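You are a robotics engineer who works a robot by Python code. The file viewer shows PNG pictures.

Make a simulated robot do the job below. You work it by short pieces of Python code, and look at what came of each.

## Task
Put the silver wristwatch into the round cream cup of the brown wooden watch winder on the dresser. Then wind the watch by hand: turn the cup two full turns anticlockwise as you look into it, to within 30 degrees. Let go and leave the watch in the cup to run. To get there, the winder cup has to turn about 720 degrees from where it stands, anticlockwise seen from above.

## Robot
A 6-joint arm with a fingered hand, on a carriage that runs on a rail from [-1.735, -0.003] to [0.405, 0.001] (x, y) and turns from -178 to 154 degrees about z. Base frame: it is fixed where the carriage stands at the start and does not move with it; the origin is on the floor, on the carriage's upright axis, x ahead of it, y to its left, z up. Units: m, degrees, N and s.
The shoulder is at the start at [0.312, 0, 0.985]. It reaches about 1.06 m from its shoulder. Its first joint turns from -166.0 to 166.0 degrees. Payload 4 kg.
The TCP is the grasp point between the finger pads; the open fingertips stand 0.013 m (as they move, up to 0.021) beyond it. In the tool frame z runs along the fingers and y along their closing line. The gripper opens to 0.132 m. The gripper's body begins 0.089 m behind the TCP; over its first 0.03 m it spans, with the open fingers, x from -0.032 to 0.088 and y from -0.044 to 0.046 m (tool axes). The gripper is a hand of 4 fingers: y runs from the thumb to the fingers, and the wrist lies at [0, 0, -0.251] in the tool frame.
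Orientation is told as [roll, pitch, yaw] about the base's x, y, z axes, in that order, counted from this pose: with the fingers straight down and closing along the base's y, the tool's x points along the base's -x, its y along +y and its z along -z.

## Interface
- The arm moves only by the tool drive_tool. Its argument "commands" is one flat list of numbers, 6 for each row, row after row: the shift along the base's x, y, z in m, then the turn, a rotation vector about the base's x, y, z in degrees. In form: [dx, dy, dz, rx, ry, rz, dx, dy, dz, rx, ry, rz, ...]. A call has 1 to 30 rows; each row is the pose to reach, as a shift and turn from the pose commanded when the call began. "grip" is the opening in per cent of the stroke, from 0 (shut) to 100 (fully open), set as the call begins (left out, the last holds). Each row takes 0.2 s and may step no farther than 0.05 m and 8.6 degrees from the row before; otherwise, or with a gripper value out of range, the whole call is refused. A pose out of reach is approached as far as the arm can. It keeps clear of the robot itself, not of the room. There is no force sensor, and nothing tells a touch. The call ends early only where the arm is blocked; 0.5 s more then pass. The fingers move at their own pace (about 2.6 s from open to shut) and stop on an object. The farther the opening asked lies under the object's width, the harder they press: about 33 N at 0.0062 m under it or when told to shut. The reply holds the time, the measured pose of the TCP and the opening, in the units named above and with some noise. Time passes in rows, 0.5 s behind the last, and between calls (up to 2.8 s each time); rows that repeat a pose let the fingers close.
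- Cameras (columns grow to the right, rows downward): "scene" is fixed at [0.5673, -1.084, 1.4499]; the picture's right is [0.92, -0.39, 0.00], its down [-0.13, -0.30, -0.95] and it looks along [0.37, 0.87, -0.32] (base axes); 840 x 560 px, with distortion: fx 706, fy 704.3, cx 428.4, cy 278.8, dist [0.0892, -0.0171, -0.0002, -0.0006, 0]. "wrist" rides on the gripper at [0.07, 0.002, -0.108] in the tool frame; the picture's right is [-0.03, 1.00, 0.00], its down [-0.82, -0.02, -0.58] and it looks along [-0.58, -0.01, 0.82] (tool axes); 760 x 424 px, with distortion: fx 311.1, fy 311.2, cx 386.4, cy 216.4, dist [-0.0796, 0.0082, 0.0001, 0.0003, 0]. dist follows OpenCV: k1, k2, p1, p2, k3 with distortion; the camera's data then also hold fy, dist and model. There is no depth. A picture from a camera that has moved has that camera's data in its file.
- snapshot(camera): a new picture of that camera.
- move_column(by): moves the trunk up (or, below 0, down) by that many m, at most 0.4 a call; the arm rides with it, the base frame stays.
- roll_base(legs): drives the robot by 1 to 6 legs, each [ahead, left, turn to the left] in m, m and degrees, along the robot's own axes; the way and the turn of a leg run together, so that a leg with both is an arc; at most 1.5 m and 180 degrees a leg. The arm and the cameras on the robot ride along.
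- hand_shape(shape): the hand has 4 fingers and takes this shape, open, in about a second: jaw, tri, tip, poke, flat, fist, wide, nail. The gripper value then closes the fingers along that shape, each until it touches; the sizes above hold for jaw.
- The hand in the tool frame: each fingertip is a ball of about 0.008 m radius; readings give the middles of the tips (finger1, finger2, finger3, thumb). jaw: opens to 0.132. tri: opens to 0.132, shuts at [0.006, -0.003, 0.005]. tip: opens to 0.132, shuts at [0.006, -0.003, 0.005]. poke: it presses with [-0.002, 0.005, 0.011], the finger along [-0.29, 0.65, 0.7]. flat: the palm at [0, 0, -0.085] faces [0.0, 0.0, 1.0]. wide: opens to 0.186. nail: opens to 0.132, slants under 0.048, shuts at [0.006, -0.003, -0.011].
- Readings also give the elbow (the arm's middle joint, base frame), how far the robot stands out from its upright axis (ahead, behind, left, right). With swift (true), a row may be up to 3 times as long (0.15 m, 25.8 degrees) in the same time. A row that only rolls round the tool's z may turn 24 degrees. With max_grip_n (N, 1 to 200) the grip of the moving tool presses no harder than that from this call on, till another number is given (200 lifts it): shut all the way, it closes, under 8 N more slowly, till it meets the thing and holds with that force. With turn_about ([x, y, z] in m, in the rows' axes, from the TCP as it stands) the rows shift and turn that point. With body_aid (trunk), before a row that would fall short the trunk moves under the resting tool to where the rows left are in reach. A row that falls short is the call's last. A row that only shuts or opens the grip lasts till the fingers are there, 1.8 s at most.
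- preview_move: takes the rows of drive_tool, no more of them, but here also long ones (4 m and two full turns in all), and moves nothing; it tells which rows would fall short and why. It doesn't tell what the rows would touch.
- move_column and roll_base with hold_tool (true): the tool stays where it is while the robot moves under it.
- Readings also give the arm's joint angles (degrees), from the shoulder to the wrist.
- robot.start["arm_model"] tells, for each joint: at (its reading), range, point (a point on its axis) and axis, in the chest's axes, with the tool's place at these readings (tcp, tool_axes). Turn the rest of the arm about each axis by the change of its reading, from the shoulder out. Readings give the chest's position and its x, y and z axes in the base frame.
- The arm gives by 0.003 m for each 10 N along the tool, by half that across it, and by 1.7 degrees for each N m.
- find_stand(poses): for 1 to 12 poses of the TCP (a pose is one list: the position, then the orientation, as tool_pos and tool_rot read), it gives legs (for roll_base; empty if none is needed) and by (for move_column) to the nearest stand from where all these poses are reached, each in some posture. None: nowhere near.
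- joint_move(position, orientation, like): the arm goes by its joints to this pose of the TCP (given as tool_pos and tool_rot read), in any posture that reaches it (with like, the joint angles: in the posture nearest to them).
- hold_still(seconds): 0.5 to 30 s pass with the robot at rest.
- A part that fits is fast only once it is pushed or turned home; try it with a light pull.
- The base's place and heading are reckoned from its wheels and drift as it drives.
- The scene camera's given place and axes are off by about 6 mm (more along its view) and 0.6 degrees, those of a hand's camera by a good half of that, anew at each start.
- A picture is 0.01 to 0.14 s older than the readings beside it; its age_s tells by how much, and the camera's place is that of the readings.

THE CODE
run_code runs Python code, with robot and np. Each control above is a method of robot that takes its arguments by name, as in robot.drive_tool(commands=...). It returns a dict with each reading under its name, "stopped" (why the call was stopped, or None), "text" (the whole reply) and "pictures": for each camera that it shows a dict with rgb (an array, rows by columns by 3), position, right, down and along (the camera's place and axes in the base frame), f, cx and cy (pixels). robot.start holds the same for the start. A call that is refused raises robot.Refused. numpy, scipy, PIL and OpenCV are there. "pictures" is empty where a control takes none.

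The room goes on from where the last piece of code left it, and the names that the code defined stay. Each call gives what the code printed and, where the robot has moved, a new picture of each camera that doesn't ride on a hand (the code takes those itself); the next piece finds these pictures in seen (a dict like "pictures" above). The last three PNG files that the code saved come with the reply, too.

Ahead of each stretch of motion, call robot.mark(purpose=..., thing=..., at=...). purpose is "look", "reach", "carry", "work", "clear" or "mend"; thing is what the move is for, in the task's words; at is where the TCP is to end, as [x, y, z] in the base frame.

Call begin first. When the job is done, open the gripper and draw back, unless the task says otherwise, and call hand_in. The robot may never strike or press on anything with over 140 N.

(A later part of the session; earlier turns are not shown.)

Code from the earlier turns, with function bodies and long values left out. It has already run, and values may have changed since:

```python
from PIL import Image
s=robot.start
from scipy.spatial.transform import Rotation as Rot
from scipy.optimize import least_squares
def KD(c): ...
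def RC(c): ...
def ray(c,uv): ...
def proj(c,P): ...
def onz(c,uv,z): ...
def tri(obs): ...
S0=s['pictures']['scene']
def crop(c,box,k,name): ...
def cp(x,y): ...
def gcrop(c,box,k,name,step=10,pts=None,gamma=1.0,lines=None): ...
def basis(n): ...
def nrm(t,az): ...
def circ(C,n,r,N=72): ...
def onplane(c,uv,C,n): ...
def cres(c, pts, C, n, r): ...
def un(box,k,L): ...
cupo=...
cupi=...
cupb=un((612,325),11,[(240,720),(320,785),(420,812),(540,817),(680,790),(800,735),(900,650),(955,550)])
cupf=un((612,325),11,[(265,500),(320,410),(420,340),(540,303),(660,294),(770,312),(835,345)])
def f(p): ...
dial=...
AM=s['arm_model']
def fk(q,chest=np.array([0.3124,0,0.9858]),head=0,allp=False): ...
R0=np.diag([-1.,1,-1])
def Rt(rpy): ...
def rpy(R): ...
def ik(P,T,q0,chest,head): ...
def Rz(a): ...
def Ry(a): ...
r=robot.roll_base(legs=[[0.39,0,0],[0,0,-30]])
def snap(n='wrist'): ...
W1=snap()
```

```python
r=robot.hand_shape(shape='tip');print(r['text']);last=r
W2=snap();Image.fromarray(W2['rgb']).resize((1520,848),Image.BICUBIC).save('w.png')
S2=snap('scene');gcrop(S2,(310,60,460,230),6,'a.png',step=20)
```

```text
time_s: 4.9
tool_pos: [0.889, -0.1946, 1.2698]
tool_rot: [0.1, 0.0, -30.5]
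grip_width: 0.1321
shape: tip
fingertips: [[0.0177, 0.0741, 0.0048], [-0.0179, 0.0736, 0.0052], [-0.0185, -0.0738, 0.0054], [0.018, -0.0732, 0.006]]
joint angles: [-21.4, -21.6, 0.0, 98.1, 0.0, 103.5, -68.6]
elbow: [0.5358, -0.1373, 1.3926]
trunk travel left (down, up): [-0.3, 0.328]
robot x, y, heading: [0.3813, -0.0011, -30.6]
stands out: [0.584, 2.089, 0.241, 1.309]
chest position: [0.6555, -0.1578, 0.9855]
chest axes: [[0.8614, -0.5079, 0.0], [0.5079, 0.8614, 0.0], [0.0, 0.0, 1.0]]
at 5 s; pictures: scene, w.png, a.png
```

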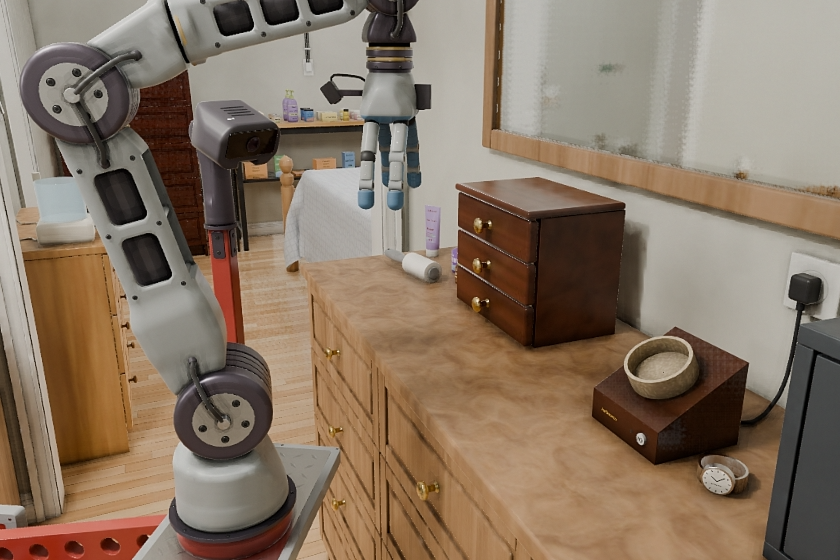

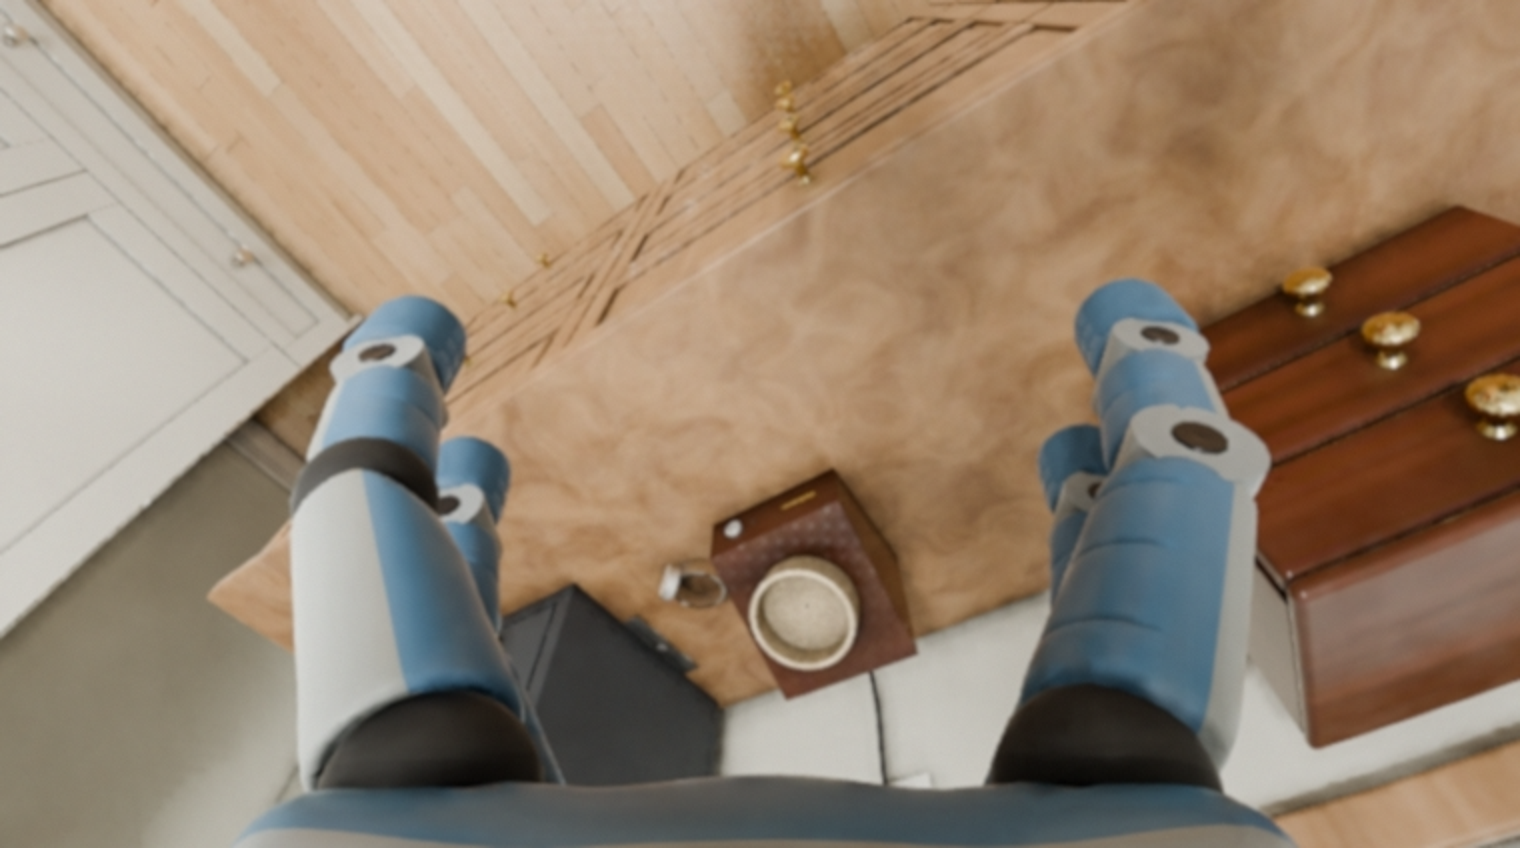

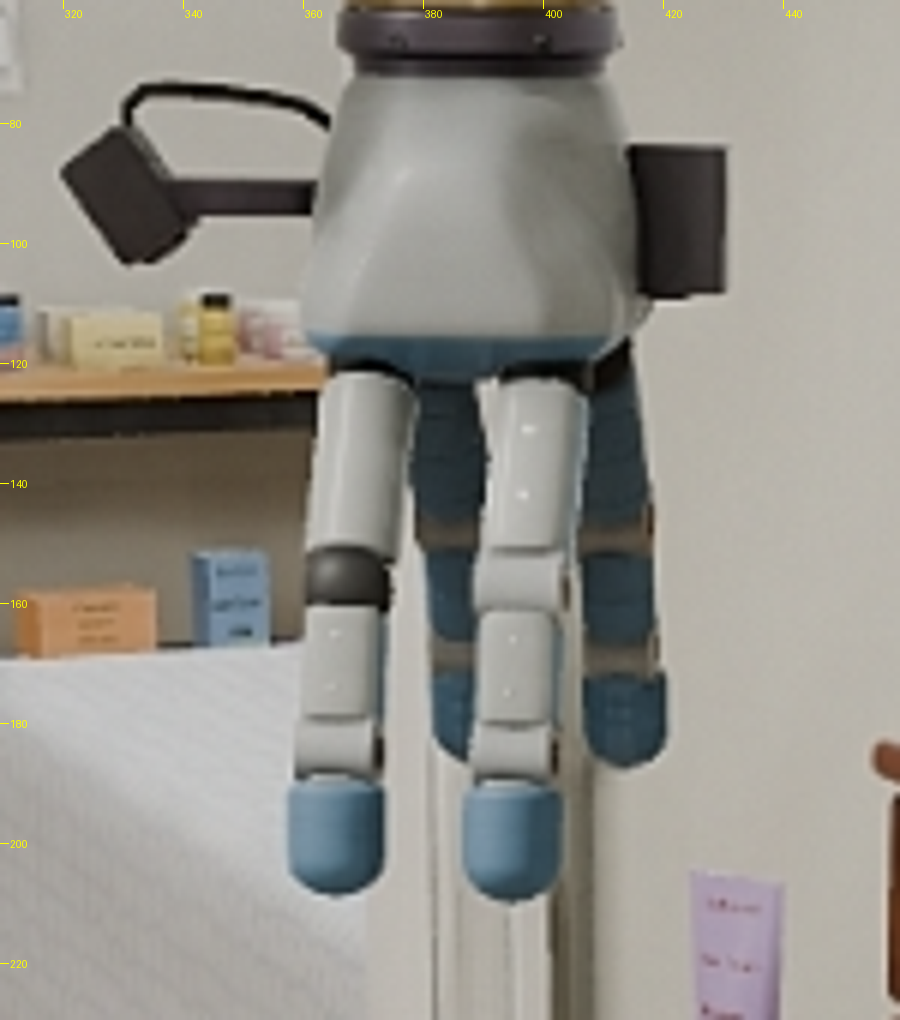

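```python
from scipy.interpolate import CubicSpline
cmdP=np.array(last['tool_pos'],float);cmdR=Rt(last['tool_rot'])
def rows_of(poses):
    out=[]
    for P,R in poses: out+=list(P-cmdP)+list(np.degrees(Rot.from_matrix(R@cmdR.T).as_rotvec()))
    return [float(x) for x in out]
def ease(n):
    t=np.arange(1,n+1)/n; return 0.5*(t*t*(3-2*t))+0.5*(0.5-0.5*np.cos(np.pi*t))
def line(P1,R1,n,P0=None,Ra=None):
    P0=cmdP if P0 is None else P0; Ra=cmdR if Ra is None else Ra
    rv=Rot.from_matrix(R1@Ra.T).as_rotvec()
    return [(P0+(np.array(P1)-P0)*u,Rot.from_rotvec(rv*u).as_matrix()@Ra) for u in ease(n)]
def steps(poses):
    a=[(cmdP,cmdR)]+poses
    return max(np.linalg.norm(a[i+1][0]-a[i][0]) for i in range(len(poses))),max(np.degrees(Rot.from_matrix(a[i+1][1]@a[i][1].T).magnitude()) for i in range(len(poses)))
def go(poses,**kw):
    global cmdP,cmdR,last
    r=robot.drive_tool(commands=rows_of(poses),**kw); last=r
    print(r['text'])
    if r['stopped']: print('STOPPED',r['stopped']); cmdP=np.array(r['tool_pos']);cmdR=Rt(r['tool_rot'])
    else: cmdP,cmdR=np.array(poses[-1][0]),poses[-1][1]
    print('cmd',cmdP,rpy(cmdR))
    return r
def big(c,name='w.png'): Image.fromarray(c['rgb']).resize((1520,848),Image.BICUBIC).save(name)
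ps=line([1.19,-0.512,1.08],Rt([0,0,-57]),16);print(steps(ps))
robot.mark(purpose='reach',thing='silver wristwatch',at=[1.197,-0.517,0.94])
go(ps,grip=28)
W3=snap();big(W3);L3=last
```

```text
(np.float64(0.04549131738475876), np.float64(2.5282088353436944))
time_s: 8.5
tool_pos: [1.1891, -0.5132, 1.0796]
tool_rot: [0.0, 0.2, -57.0]
grip_width: 0.0376
shape: tip
fingertips: [[0.0176, 0.027, 0.0048], [-0.0176, 0.0274, 0.0055], [-0.018, -0.0273, 0.0048], [0.0174, -0.0275, 0.0051]]
joint angles: [3.1, 33.0, 0.0, 61.3, 0.0, 85.8, -66.6]
elbow: [0.8749, -0.3065, 1.3183]
joints allow a turn about the tool's z of: [230.0, -100.0]
trunk travel left (down, up): [-0.3, 0.328]
robot x, y, heading: [0.3813, -0.0011, -30.6]
stands out: [1.007, 2.089, 0.241, 1.309]
chest position: [0.6555, -0.1579, 0.9855]
chest axes: [[0.8614, -0.5079, 0.0], [0.5079, 0.8614, 0.0], [0.0, 0.0, 1.0]]
cmd [ 1.19  -0.512  1.08 ] [  0.   0. -57.]
at 9 s; pictures: scene, w.png
```

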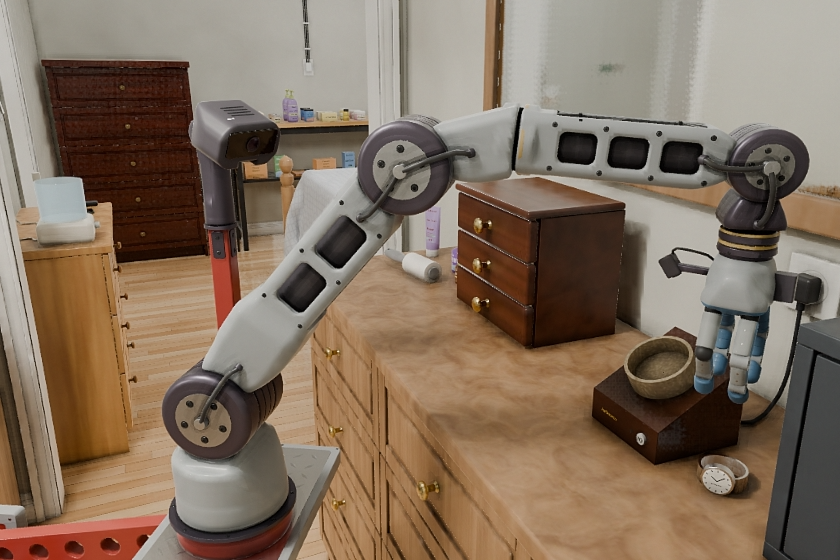

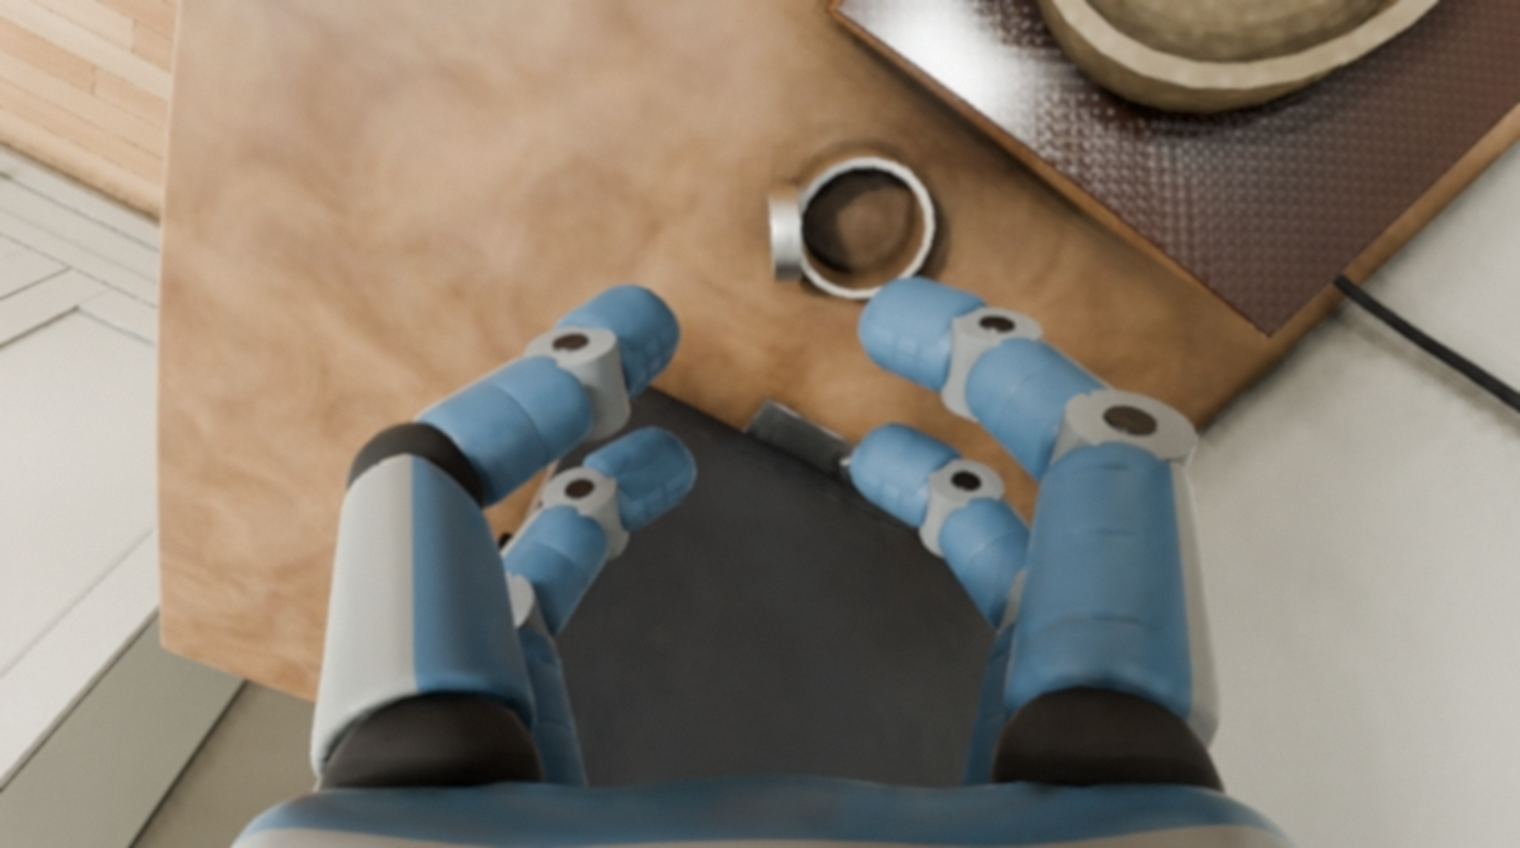

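```python
def avg(n='wrist',k=4):
    L=[snap(n) for i in range(k)]
    c=dict(L[0]); c['rgb']=np.mean([l['rgb'].astype(float) for l in L],0).round().astype(np.uint8)
    for key in ('position','right','down','along'): c[key]=np.mean([l[key] for l in L],0)
    return c
W3=avg();S3=avg('scene')
print({a:b for a,b in W3.items() if a!='rgb'})
gcrop(W3,(372,62,482,162),10,'a.png')
gcrop(W3,(400,0,760,180),4,'b.png',step=20,gamma=.8)
gcrop(S3,(660,290,790,510),5,'c.png',gamma=.7)
```

```text
{'position': array([ 1.1538, -0.4515,  1.1885]), 'right': array([0.8524, 0.5228, 0.    ]), 'down': array([ 0.4268, -0.696 ,  0.5774]), 'along': array([ 0.3018, -0.4922, -0.8165]), 'f': 311.1, 'cx': 386.4, 'cy': 216.4, 'fy': 311.2, 'dist': array([-0.0796,  0.0082,  0.0001,  0.0003,  0.    ]), 'model': 'radial', 'age_s': 0.035}
at 9 s; pictures: a.png, b.png, c.png
```

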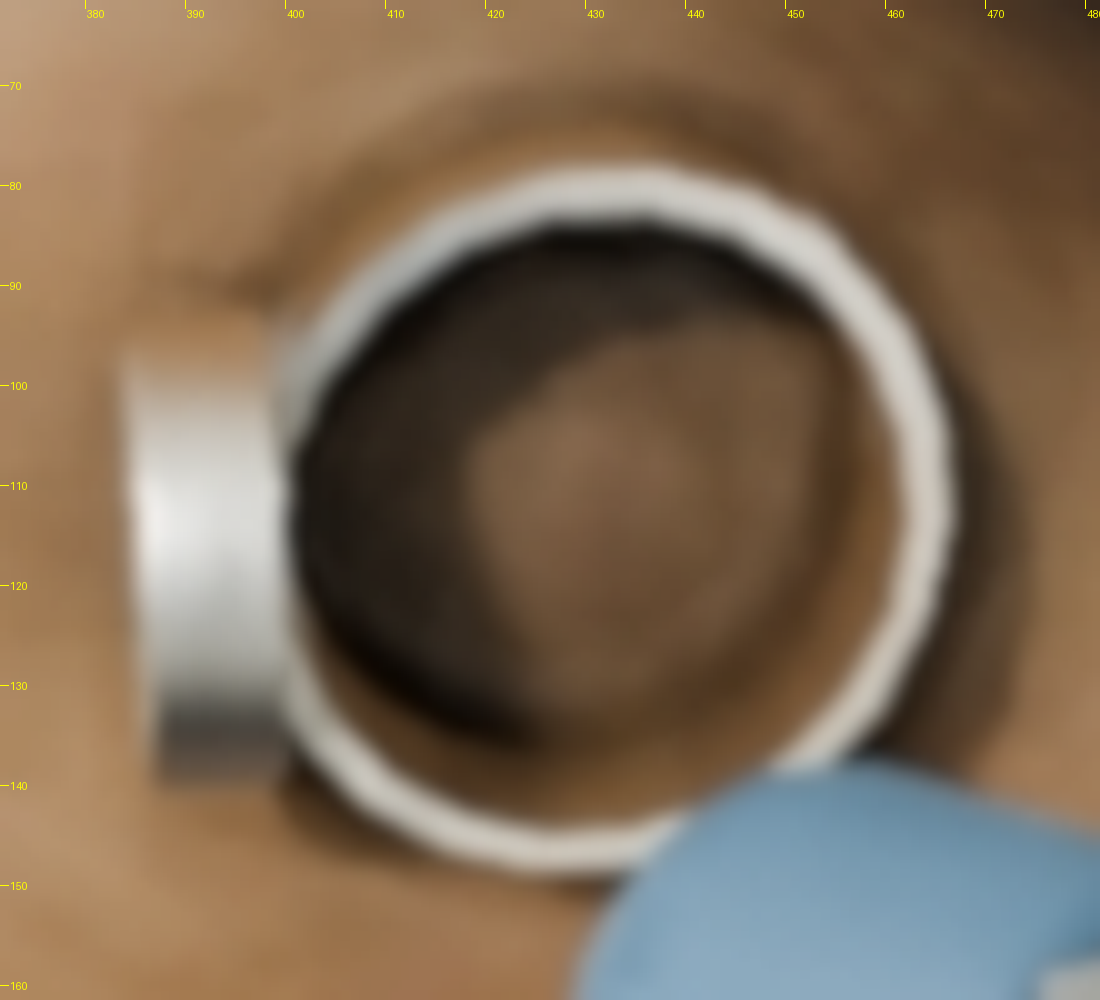

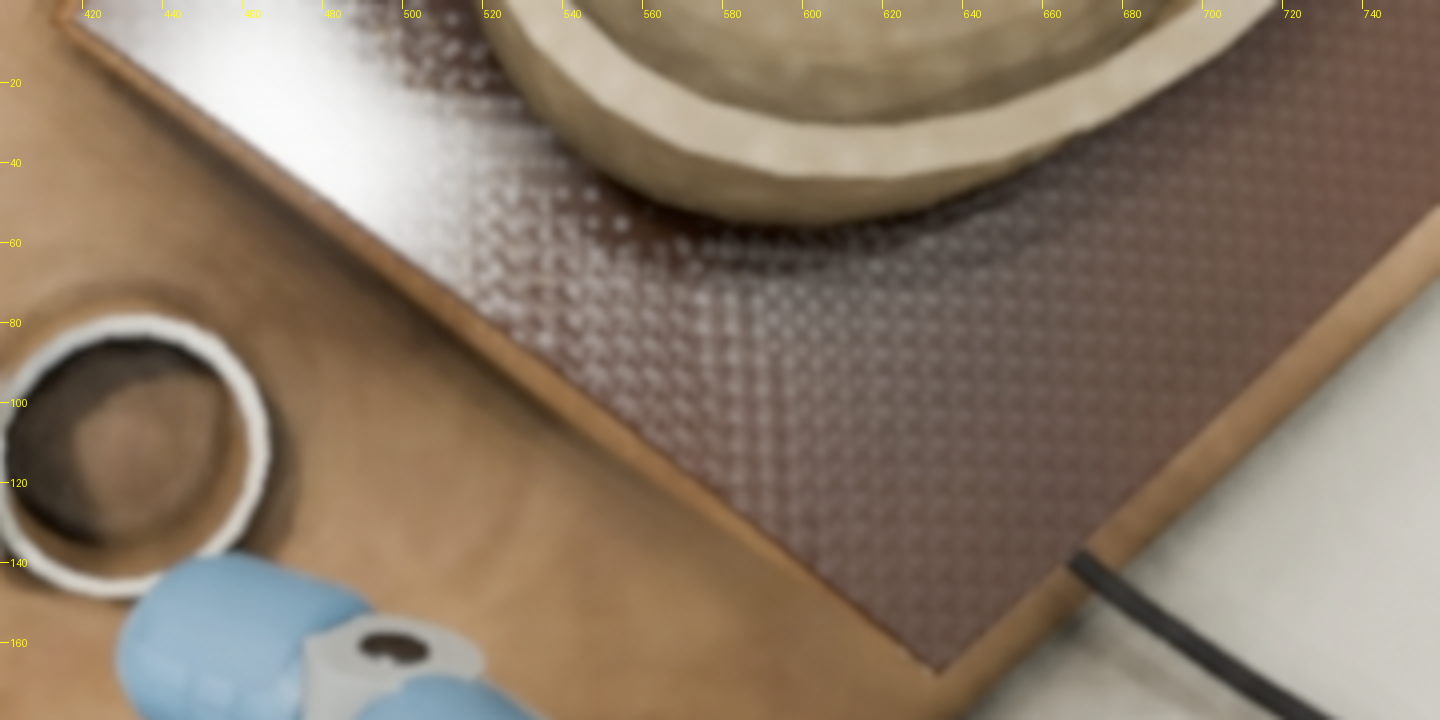

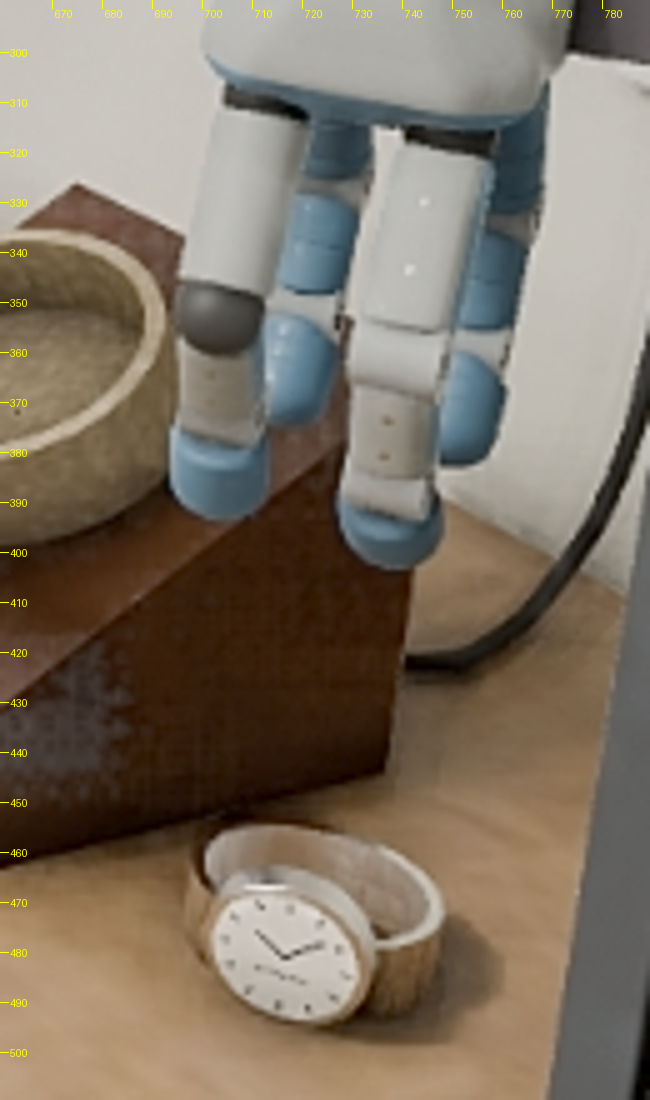

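```python
def tipsW(L): return np.array(L['tool_pos'])+np.array(L['fingertips'])@Rt(L['tool_rot']).T
def ball(c,P,r=.008,N=40):
    d=P-c['position']; return proj(c,circ(P,d,r,N))
gcrop(W3,(270,125,510,275),6,'a.png',pts=[ball(W3,P) for P in tipsW(L3)])
gcrop(S3,(680,340,780,420),10,'b.png',pts=[ball(S3,P) for P in tipsW(L3)],gamma=.7)
gcrop(W3,(300,170,440,260),8,'c.png',gamma=.7)
```

```text
at 9 s; pictures: a.png, b.png, c.png
```

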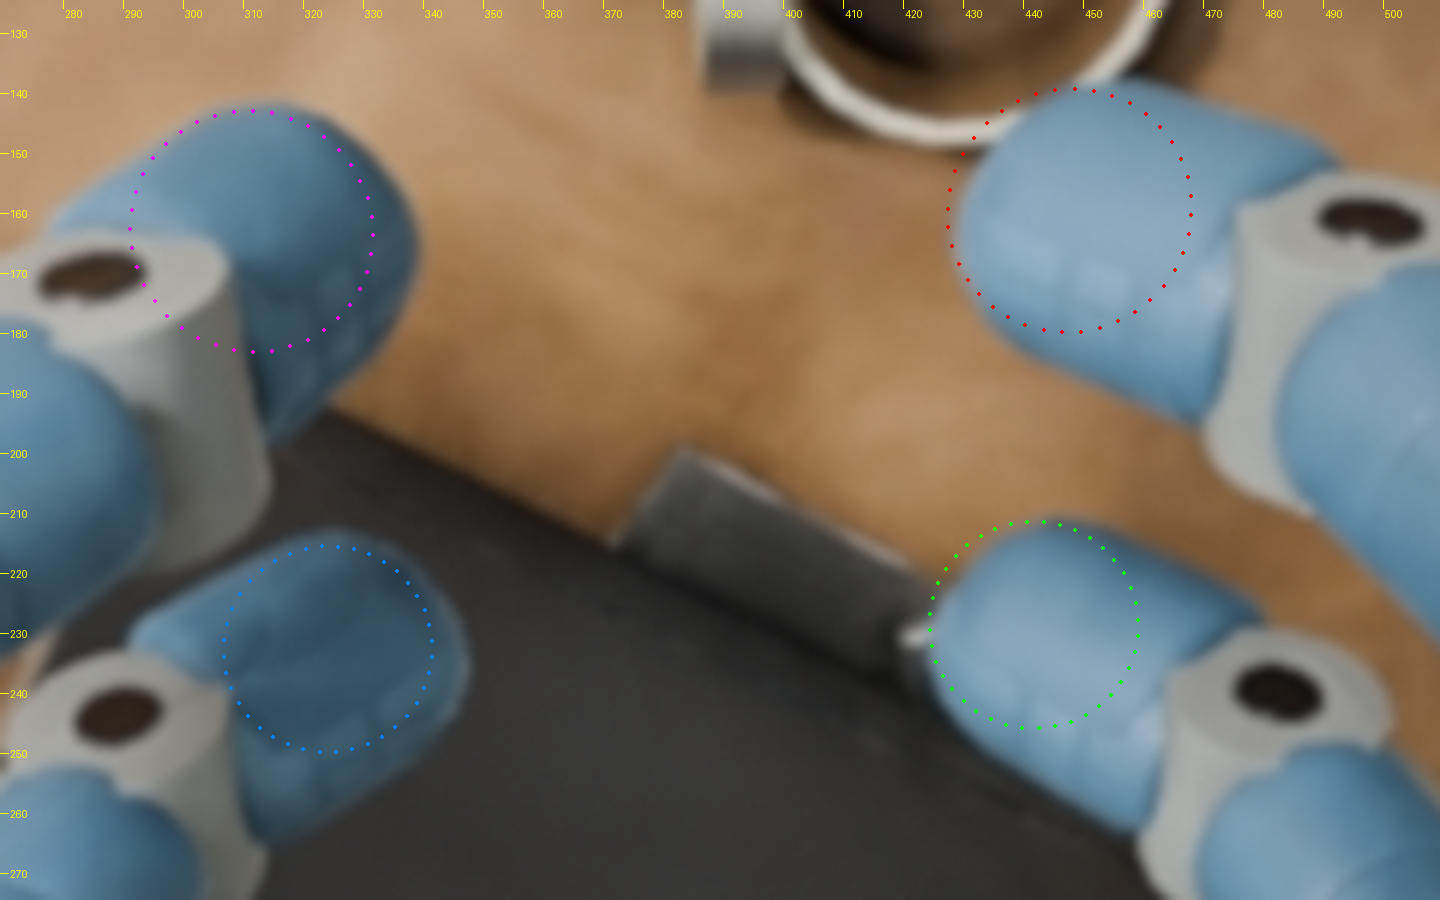

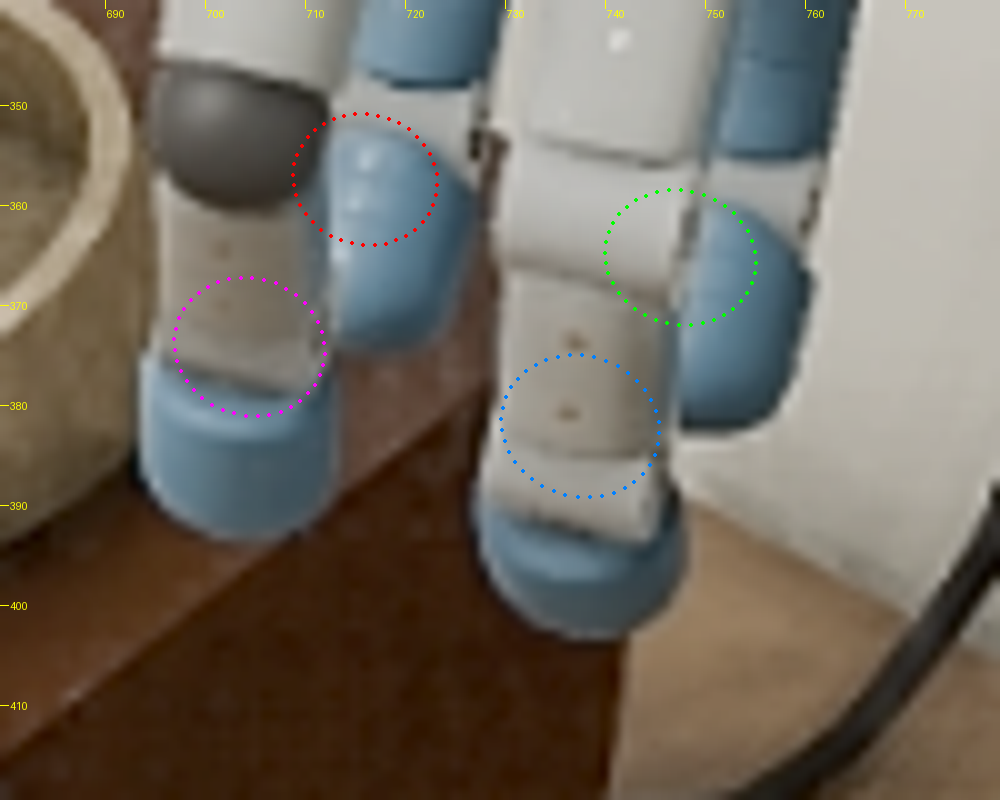

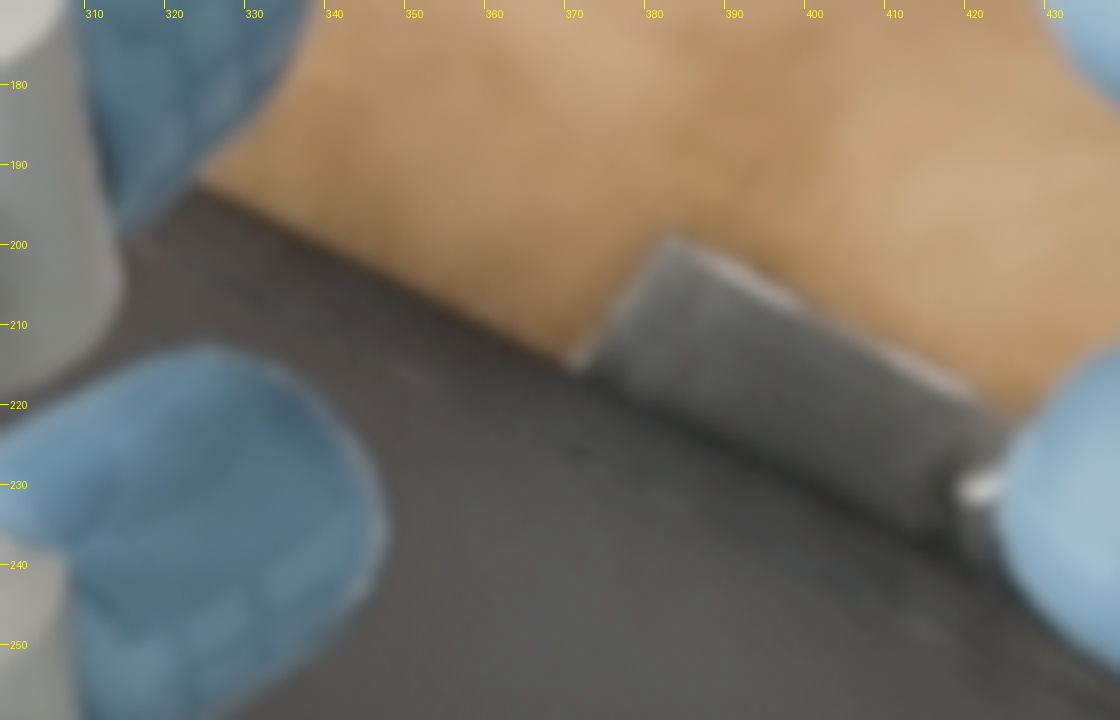

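```python
def adj(c,rv,tv):
    # rotation (deg) and shift in camera's own axes
    M=RC(c); M2=Rot.from_rotvec(np.radians(rv)).as_matrix()@M
    d=dict(c); d['right'],d['down'],d['along']=M2; d['position']=np.array(c['position'])+M.T@np.array(tv); return d
def cres(c,pts,C,n,r):
    Qd=proj(c,circ(C,n,r,240)); cen=Qd.mean(0); pts=np.array(pts)
    i=np.argmin(((Qd[None]-pts[:,None])**2).sum(2),1); t=Qd[(i+1)%240]-Qd[i-1]
    nn=np.c_[t[:,1],-t[:,0]]/np.linalg.norm(t,axis=1)[:,None]; nn*=np.sign(((Qd[i]-cen)*nn).sum(1))[:,None]
    return ((pts-Qd[i])*nn).sum(1)
cup1o=un((270,220),6,[(626,520),(645,455),(700,403),(770,386),(850,402),(920,465),(951,550),(935,625),(880,675),(805,691),(720,668),(650,600)])
cup1i=un((270,220),6,[(649,520),(665,462),(712,420),(770,408),(840,422),(900,475),(927,550),(912,615),(868,655),(805,668),(730,648),(668,590)])
cup1b=un((270,220),6,[(700,377),(745,352),(800,344),(870,362),(930,415),(957,480)])
cup3o=un((400,0),4,[(505,10),(545,62),(600,108),(680,152),(780,174),(880,177),(980,163),(1080,131),(1180,78),(1270,10)])
cup3i=un((400,0),4,[(575,10),(640,66),(720,104),(830,125),(920,121),(1000,104),(1100,68),(1190,12)])
cup3b=un((400,0),4,[(500,50),(550,130),(620,187),(700,215),(800,226),(900,214)])
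ring3=un((372,62),10,[(320,345),(400,267),(480,218),(580,193),(660,192),(750,217),(830,270),(890,350),(925,450),(930,520),(915,620),(865,710),(810,757),(650,838),(560,852),(460,833),(370,785),(315,725)])
ring1=un((270,220),6,[(440,396),(480,398),(520,410),(548,435),(553,458),(540,482),(510,495),(470,497),(432,490)])
ringS=un((685,443),14,[(205,270),(228,200),(295,168),(420,157),(580,185),(715,235),(815,305),(865,370),(872,410),(835,462),(775,492),(710,503),(230,335)])
ringSb=un((685,443),14,[(700,695),(780,690),(840,640)])
headback=un((685,443),14,[(275,335),(330,293),(410,279),(500,290),(590,335),(660,410),(700,500)])
headfront=un((685,443),14,[(228,490),(255,405),(325,355),(420,342),(525,368),(612,435),(668,520),(680,600),(648,682),(565,729),(465,727),(360,690),(277,615),(236,550)])
head3f=un((372,62),10,[(122,370),(130,500),(140,650),(152,770)]);head3b=un((372,62),10,[(280,480),(283,560),(286,650)])
PT={'fl':[('S',cp(110,580)),('1',(416,234))],'flt':[('S',cp(121,438)),('1',(418.7,250))],'frt':[('S',cp(442,665)),('1',(355,279)),('3',(417,5.5))],
    'fr':[('S',cp(425,823)),('1',(356.3,262))],'br':[('S',cp(835,720))],'bl':[('1',(448,279))],
    'brt':[('S',cp(893,317)),('1',(393,349.3)),('3',(634,167.7))],'blt':[('S',cp(527,132)),('1',(458.5,326))]}
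FREE={'brk':[('1',(318.5,306.5)),('3',(383,198.5))],'btn':[('S',cp(350,697)),('1',(366,263.8))],'dot':[('S',(663,372)),('1',(403,302.2))]}
tipS3=[(714.7,367.3),(749.7,375.5),(738,395.5),(703.5,385.7)]
tipW3=[(451.5,160.5),(445.3,229.3),(328.3,232),(316.3,164)]
S1tips=[(387.5,180),(413.5,181),(394.7,203),(365.5,202)]
L1={'tool_pos':[0.889,-0.1946,1.2698],'tool_rot':[0.1,0,-30.5],'fingertips':[[0.0177,0.0741,0.0048],[-0.0179,0.0736,0.0052],[-0.0185,-0.0738,0.0054],[0.018,-0.0732,0.006]]}
P0=dict(wr=[0,0,0],wt=[0,0,0],sr=[0,0,0],st=[0,0,0],box=[1.17,-.37,.912,0,.139,.139,.048,.124],cup=[1.217,-.37,1.028,29,180,.0474,.0418,.032,.026],
  ring=[1.222,-.5,.94,.0265,.02],head=[1.196,-.517,.93,90,212,.019,.012,.017],brk=[1.24,-.61,.915],btn=[1.166,-.414,.935],dot=[1.232,-.371,1.005])
def pack(P): return np.concatenate([np.array(v,float) for v in P.values()])
def unpack(x,P):
    o={};i=0
    for k,v in P.items(): o[k]=x[i:i+len(v)];i+=len(v)
    return o
def boxpts(b):
    O=b[:3];R=Rz(b[3]);w,d,h1,h2=b[4:]
    return {k:O+R@np.array(v) for k,v in dict(fl=(0,w/2,0),fr=(0,-w/2,0),bl=(d,w/2,0),br=(d,-w/2,0),flt=(0,w/2,h1),frt=(0,-w/2,h1),blt=(d,w/2,h2),brt=(d,-w/2,h2)).items()}
CAM={'1':W1,'3':W3}
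extra=[]
def resid(x,det=False):
    p=unpack(x,P0); c={k:adj(v,p['wr'],p['wt']) for k,v in CAM.items()}; c['S']=adj(S0,p['sr'],p['st']); R={}
    R['prior']=np.r_[p['wr']/.35,p['wt']/.003,p['sr']/.7,p['st']/.009]*.6
    bp=boxpts(p['box'])
    for k,o in PT.items(): R[k]=np.concatenate([proj(c[n],bp[k])[0]-uv for n,uv in o])
    for k,o in FREE.items(): R[k]=np.concatenate([proj(c[n],p[k])[0]-uv for n,uv in o])
    C=p['cup'][:3];n=nrm(*p['cup'][3:5]);ro,ri,h,dp=p['cup'][5:]
    R['cupS']=np.r_[cres(c['S'],cupo,C,n,ro),cres(c['S'],cupi,C,n,ri),cres(c['S'],cupb,C-n*h,n,ro),cres(c['S'],cupf,C-n*dp,n,ri)]*.6
    R['cup1']=np.r_[cres(c['1'],cup1o,C,n,ro),cres(c['1'],cup1i,C,n,ri),cres(c['1'],cup1b,C-n*h,n,ro)]*.6
    R['cup3']=np.r_[cres(c['3'],cup3o,C,n,ro),cres(c['3'],cup3i,C,n,ri),cres(c['3'],cup3b,C-n*h,n,ro)]*.3
    g=p['ring'];up=np.array([0,0,1.])
    R['ring']=np.r_[cres(c['3'],ring3,g[:3],up,g[3]),cres(c['1'],ring1,g[:3],up,g[3]),cres(c['S'],ringS,g[:3],up,g[3]),cres(c['S'],ringSb,g[:3]-up*g[4],up,g[3]+.0017)]*.6
    H=p['head'];hn=nrm(H[3],H[4])
    R['head']=np.r_[cres(c['S'],dial,H[:3],hn,H[7]),cres(c['S'],headfront,H[:3],hn,H[5]),cres(c['S'],headback,H[:3]-hn*H[6],hn,H[5])]*.6
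    R['head3']=np.r_[[((onplane(c['3'],uv,H[:3]+up*.012,up)-H[:3])@hn)*1200 for uv in head3f],[((onplane(c['3'],uv,H[:3]+up*.016,up)-H[:3])@hn+H[6])*1200 for uv in head3b]]*.6
    R['headz']=np.array([(H[2]-H[5]-p['box'][2])*1000,(H[2]-g[2]+g[4]/2)*1000,np.cross(g[:3]-H[:3],hn)[2]*1000])
    R['tipS']=np.r_[(proj(c['S'],tipsW(L3))-tipS3).ravel(),(proj(c['S'],tipsW(L1))-S1tips).ravel()]*.5
    R['tipW']=(proj(c['3'],tipsW(L3))-tipW3).ravel()*.3
    for e in extra: R.update(e(p,c))
    if det: return R,p,c
    return np.concatenate(list(R.values()))
def solve(x0):
    r=least_squares(resid,x0,x_scale='jac',loss='soft_l1',diff_step=None)
    R,p,c=resid(r.x,True)
    sd=unpack(np.sqrt(np.diag(np.linalg.inv(r.jac.T@r.jac)))*.6,P0)
    for k in p: print(k,p[k],'+-',sd[k])
    for k,v in R.items(): print(k,np.round(v,1) if len(v)<17 else round(np.sqrt(np.mean(v**2)),2))
    return r.x,p,c
X,PP,CC=solve(pack(P0))
```

```text
wr [-0.0541  0.1281  0.1253] +- [0.0852 0.1347 0.2083]
wt [-0.0015  0.0002 -0.0059] +- [0.0007 0.0005 0.001 ]
sr [-0.4111 -0.1677  0.1976] +- [0.2326 0.2602 0.1126]
st [ 0.0003 -0.0045  0.0064] +- [0.0044 0.0039 0.002 ]
box [ 1.166  -0.371   0.9219  0.2572  0.138   0.139   0.047   0.1221] +- [0.0009 0.0008 0.0012 0.2014 0.0006 0.0009 0.0008 0.0008]
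cup [  1.2153  -0.37     1.0367  28.8458 178.8117   0.0472   0.0417   0.0316
   0.0262] +- [0.0009 0.0008 0.001  0.6523 1.1203 0.0003 0.0003 0.0009 0.0011]
ring [ 1.2214 -0.497   0.9416  0.0273  0.0174] +- [0.0009 0.0007 0.0012 0.0002 0.0014]
head [  1.1917  -0.518    0.94    91.7296 215.3793   0.0184   0.0114   0.0169] +- [0.0009 0.0008 0.0011 2.3752 1.0008 0.0003 0.0006 0.0004]
brk [ 1.2352 -0.5952  0.9234] +- [0.0017 0.0021 0.0036]
btn [ 1.162  -0.4125  0.9454] +- [0.0013 0.0012 0.0015]
dot [ 1.2275 -0.3706  1.0129] +- [0.0014 0.0012 0.0014]
prior [-0.1  0.2  0.2 -0.3  0.  -1.2 -0.4 -0.1  0.2  0.  -0.3  0.4]
fl [ 0.1 -0.2  0.3 -0.6]
flt [ 0.2 -0.1 -0.4  0. ]
frt [ 0.2  0.1 -0.5 -0.1  0.2 -0.2]
fr [ 0.1  0.   0.2 -0.2]
br [-0.3 -0.2]
bl [ 0.  -1.9]
brt [ 0.3  0.1  0.1  0.  -0.   0.2]
blt [-0.1  0.6 -0.1  0.5]
brk [ 0.2 -0.  -0.1  0. ]
btn [ 0.2 -0.2 -0.1 -0.4]
dot [-0.2  0.3  0.1  0.5]
cupS 0.21
cup1 0.27
cup3 0.24
ring 0.24
head 0.16
head3 [ 0.1  0.2  0.2  0.  -0.   0.   0.1]
headz [-0.3  7.1 -0. ]
tipS [ 0.4  0.3 -1.3  0.2 -0.4 -1.2  0.2 -0.4  0.1 -0.1 -0.7 -0.1 -0.2 -0.1
  0.   0.1]
tipW [-0.7  0.5 -0.6 -0.3  0.6 -0.1  0.9  0.4]
at 9 s; pictures: none, as the robot has not moved
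```

```python
c3=CC['3'];cS=CC['S'];T3=Rt(L3['tool_rot']);Pt=np.array(L3['tool_pos'])
for nme,uv in dict(k1=(565,210),k1out=(599,220),k2=(498,161),base=(553,385),baseout=(608,385),thk=(174,240)).items():
    x=.027 if nme in('k1','k2','k1out') else .02
    print(nme,T3.T@(onplane(c3,uv,Pt+T3[:,0]*x,T3[:,0])-Pt))
wr=Pt-T3[:,2]*.251; print('wrist px',proj(cS,wr))
ax=Rz(-33.7)@[0,1,0]
for w in (0,-.03,-.04,-.05,-.06): print(w,proj(cS,wr+ax*w))
print('safe base',onz(CC['1'],(286,291.5),.922),onz(CC['1'],(359,353),.922),onz(c3,(325,192),.922),onz(c3,(370,215),.922))
sb=onz(CC['1'],(286,291.5),.922)
print('safe top',onplane(cS,(800,325),sb,np.array([0,1.,0])),onplane(cS,(839,318),sb,np.array([0,1.,0])))
gcrop(S3,(640,100,840,340),5,'a.png',gamma=.7)
```

```text
k1 [ 0.027   0.0499 -0.0451]
k1out [ 0.027  0.057 -0.05 ]
k2 [ 0.027   0.0403 -0.0142]
base [ 0.02    0.0302 -0.0884]
baseout [ 0.02    0.0401 -0.089 ]
thk [ 0.02   -0.0611 -0.0466]
wrist px [[760.6044 161.899 ]]
0 [[760.6044 161.899 ]]
-0.03 [[767.9594 166.4966]]
-0.04 [[770.5411 168.1089]]
-0.05 [[773.1923 169.7637]]
-0.06 [[775.9158 171.4629]]
safe base [ 1.1586 -0.6265  0.922 ] [ 1.4454 -0.6291  0.922 ] [ 1.1814 -0.6201  0.922 ] [ 1.2346 -0.6208  0.922 ]
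safe top [ 1.1473 -0.6265  1.1937] [ 1.1975 -0.6265  1.1936]
at 9 s; pictures: a.png
```

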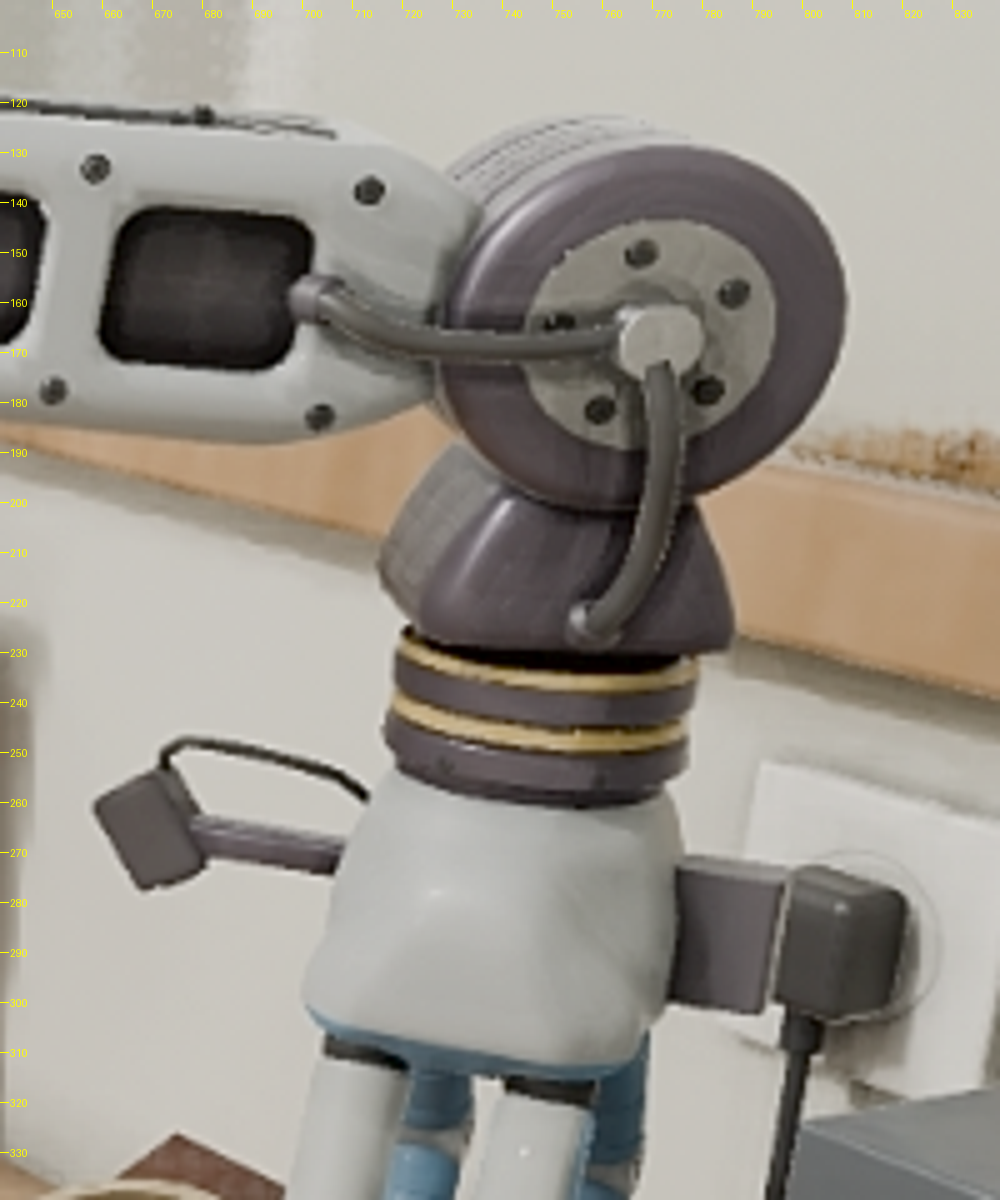

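```python
PIN=np.array([.0177,0,.005])
Rg=Rt([0,0,-54.6])@Ry(-7)
hd=np.array([1.1963,-.5147,.951])
Pg=hd-Rg@PIN;print(Pg)
ps=line(Pg+[0,0,.032],Rg,6);print(steps(ps))
robot.mark(purpose='reach',thing='silver wristwatch',at=list(map(float,Pg)))
go(ps)
W4=avg();S4=avg('scene');L4=last
c4=adj(W4,PP['wr'],PP['wt']);H=PP['head'];hn=nrm(90,H[4]);g=PP['ring']
gcrop(W4,(260,40,560,280),4,'a.png',step=20,pts=[proj(c4,circ(H[:3],hn,H[5])),proj(c4,circ(H[:3]-hn*H[6],hn,H[5])),proj(c4,circ(g[:3],np.array([0,0,1.]),g[3]))])
gcrop(S4,(660,380,790,510),8,'b.png',gamma=.7,pts=[ball(CC['S'],P) for P in tipsW(L4)])
```

```text
[ 1.2061 -0.5285  0.9581]
(np.float64(0.02276985878870794), np.float64(1.8156219213232845))
time_s: 10.1
tool_pos: [1.2041, -0.529, 0.9913]
tool_rot: [0.0, -7.0, -54.5]
grip_width: 0.0376
shape: tip
fingertips: [[0.0176, 0.027, 0.0048], [-0.0176, 0.0274, 0.0055], [-0.018, -0.0273, 0.0048], [0.0174, -0.0275, 0.0051]]
joint angles: [2.5, 33.1, 0.0, 74.9, -2.8, 65.5, -67.6]
elbow: [0.876, -0.303, 1.3186]
joints allow a turn about the tool's z of: [240.0, -100.0]
trunk travel left (down, up): [-0.3, 0.328]
robot x, y, heading: [0.3813, -0.0011, -30.6]
stands out: [1.022, 2.089, 0.241, 1.309]
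chest position: [0.6555, -0.1578, 0.9855]
chest axes: [[0.8614, -0.5079, 0.0], [0.5079, 0.8614, 0.0], [0.0, 0.0, 1.0]]
cmd [ 1.2061 -0.5285  0.9901] [  0.   -7.  -54.6]
at 10 s; pictures: scene, a.png, b.png
```

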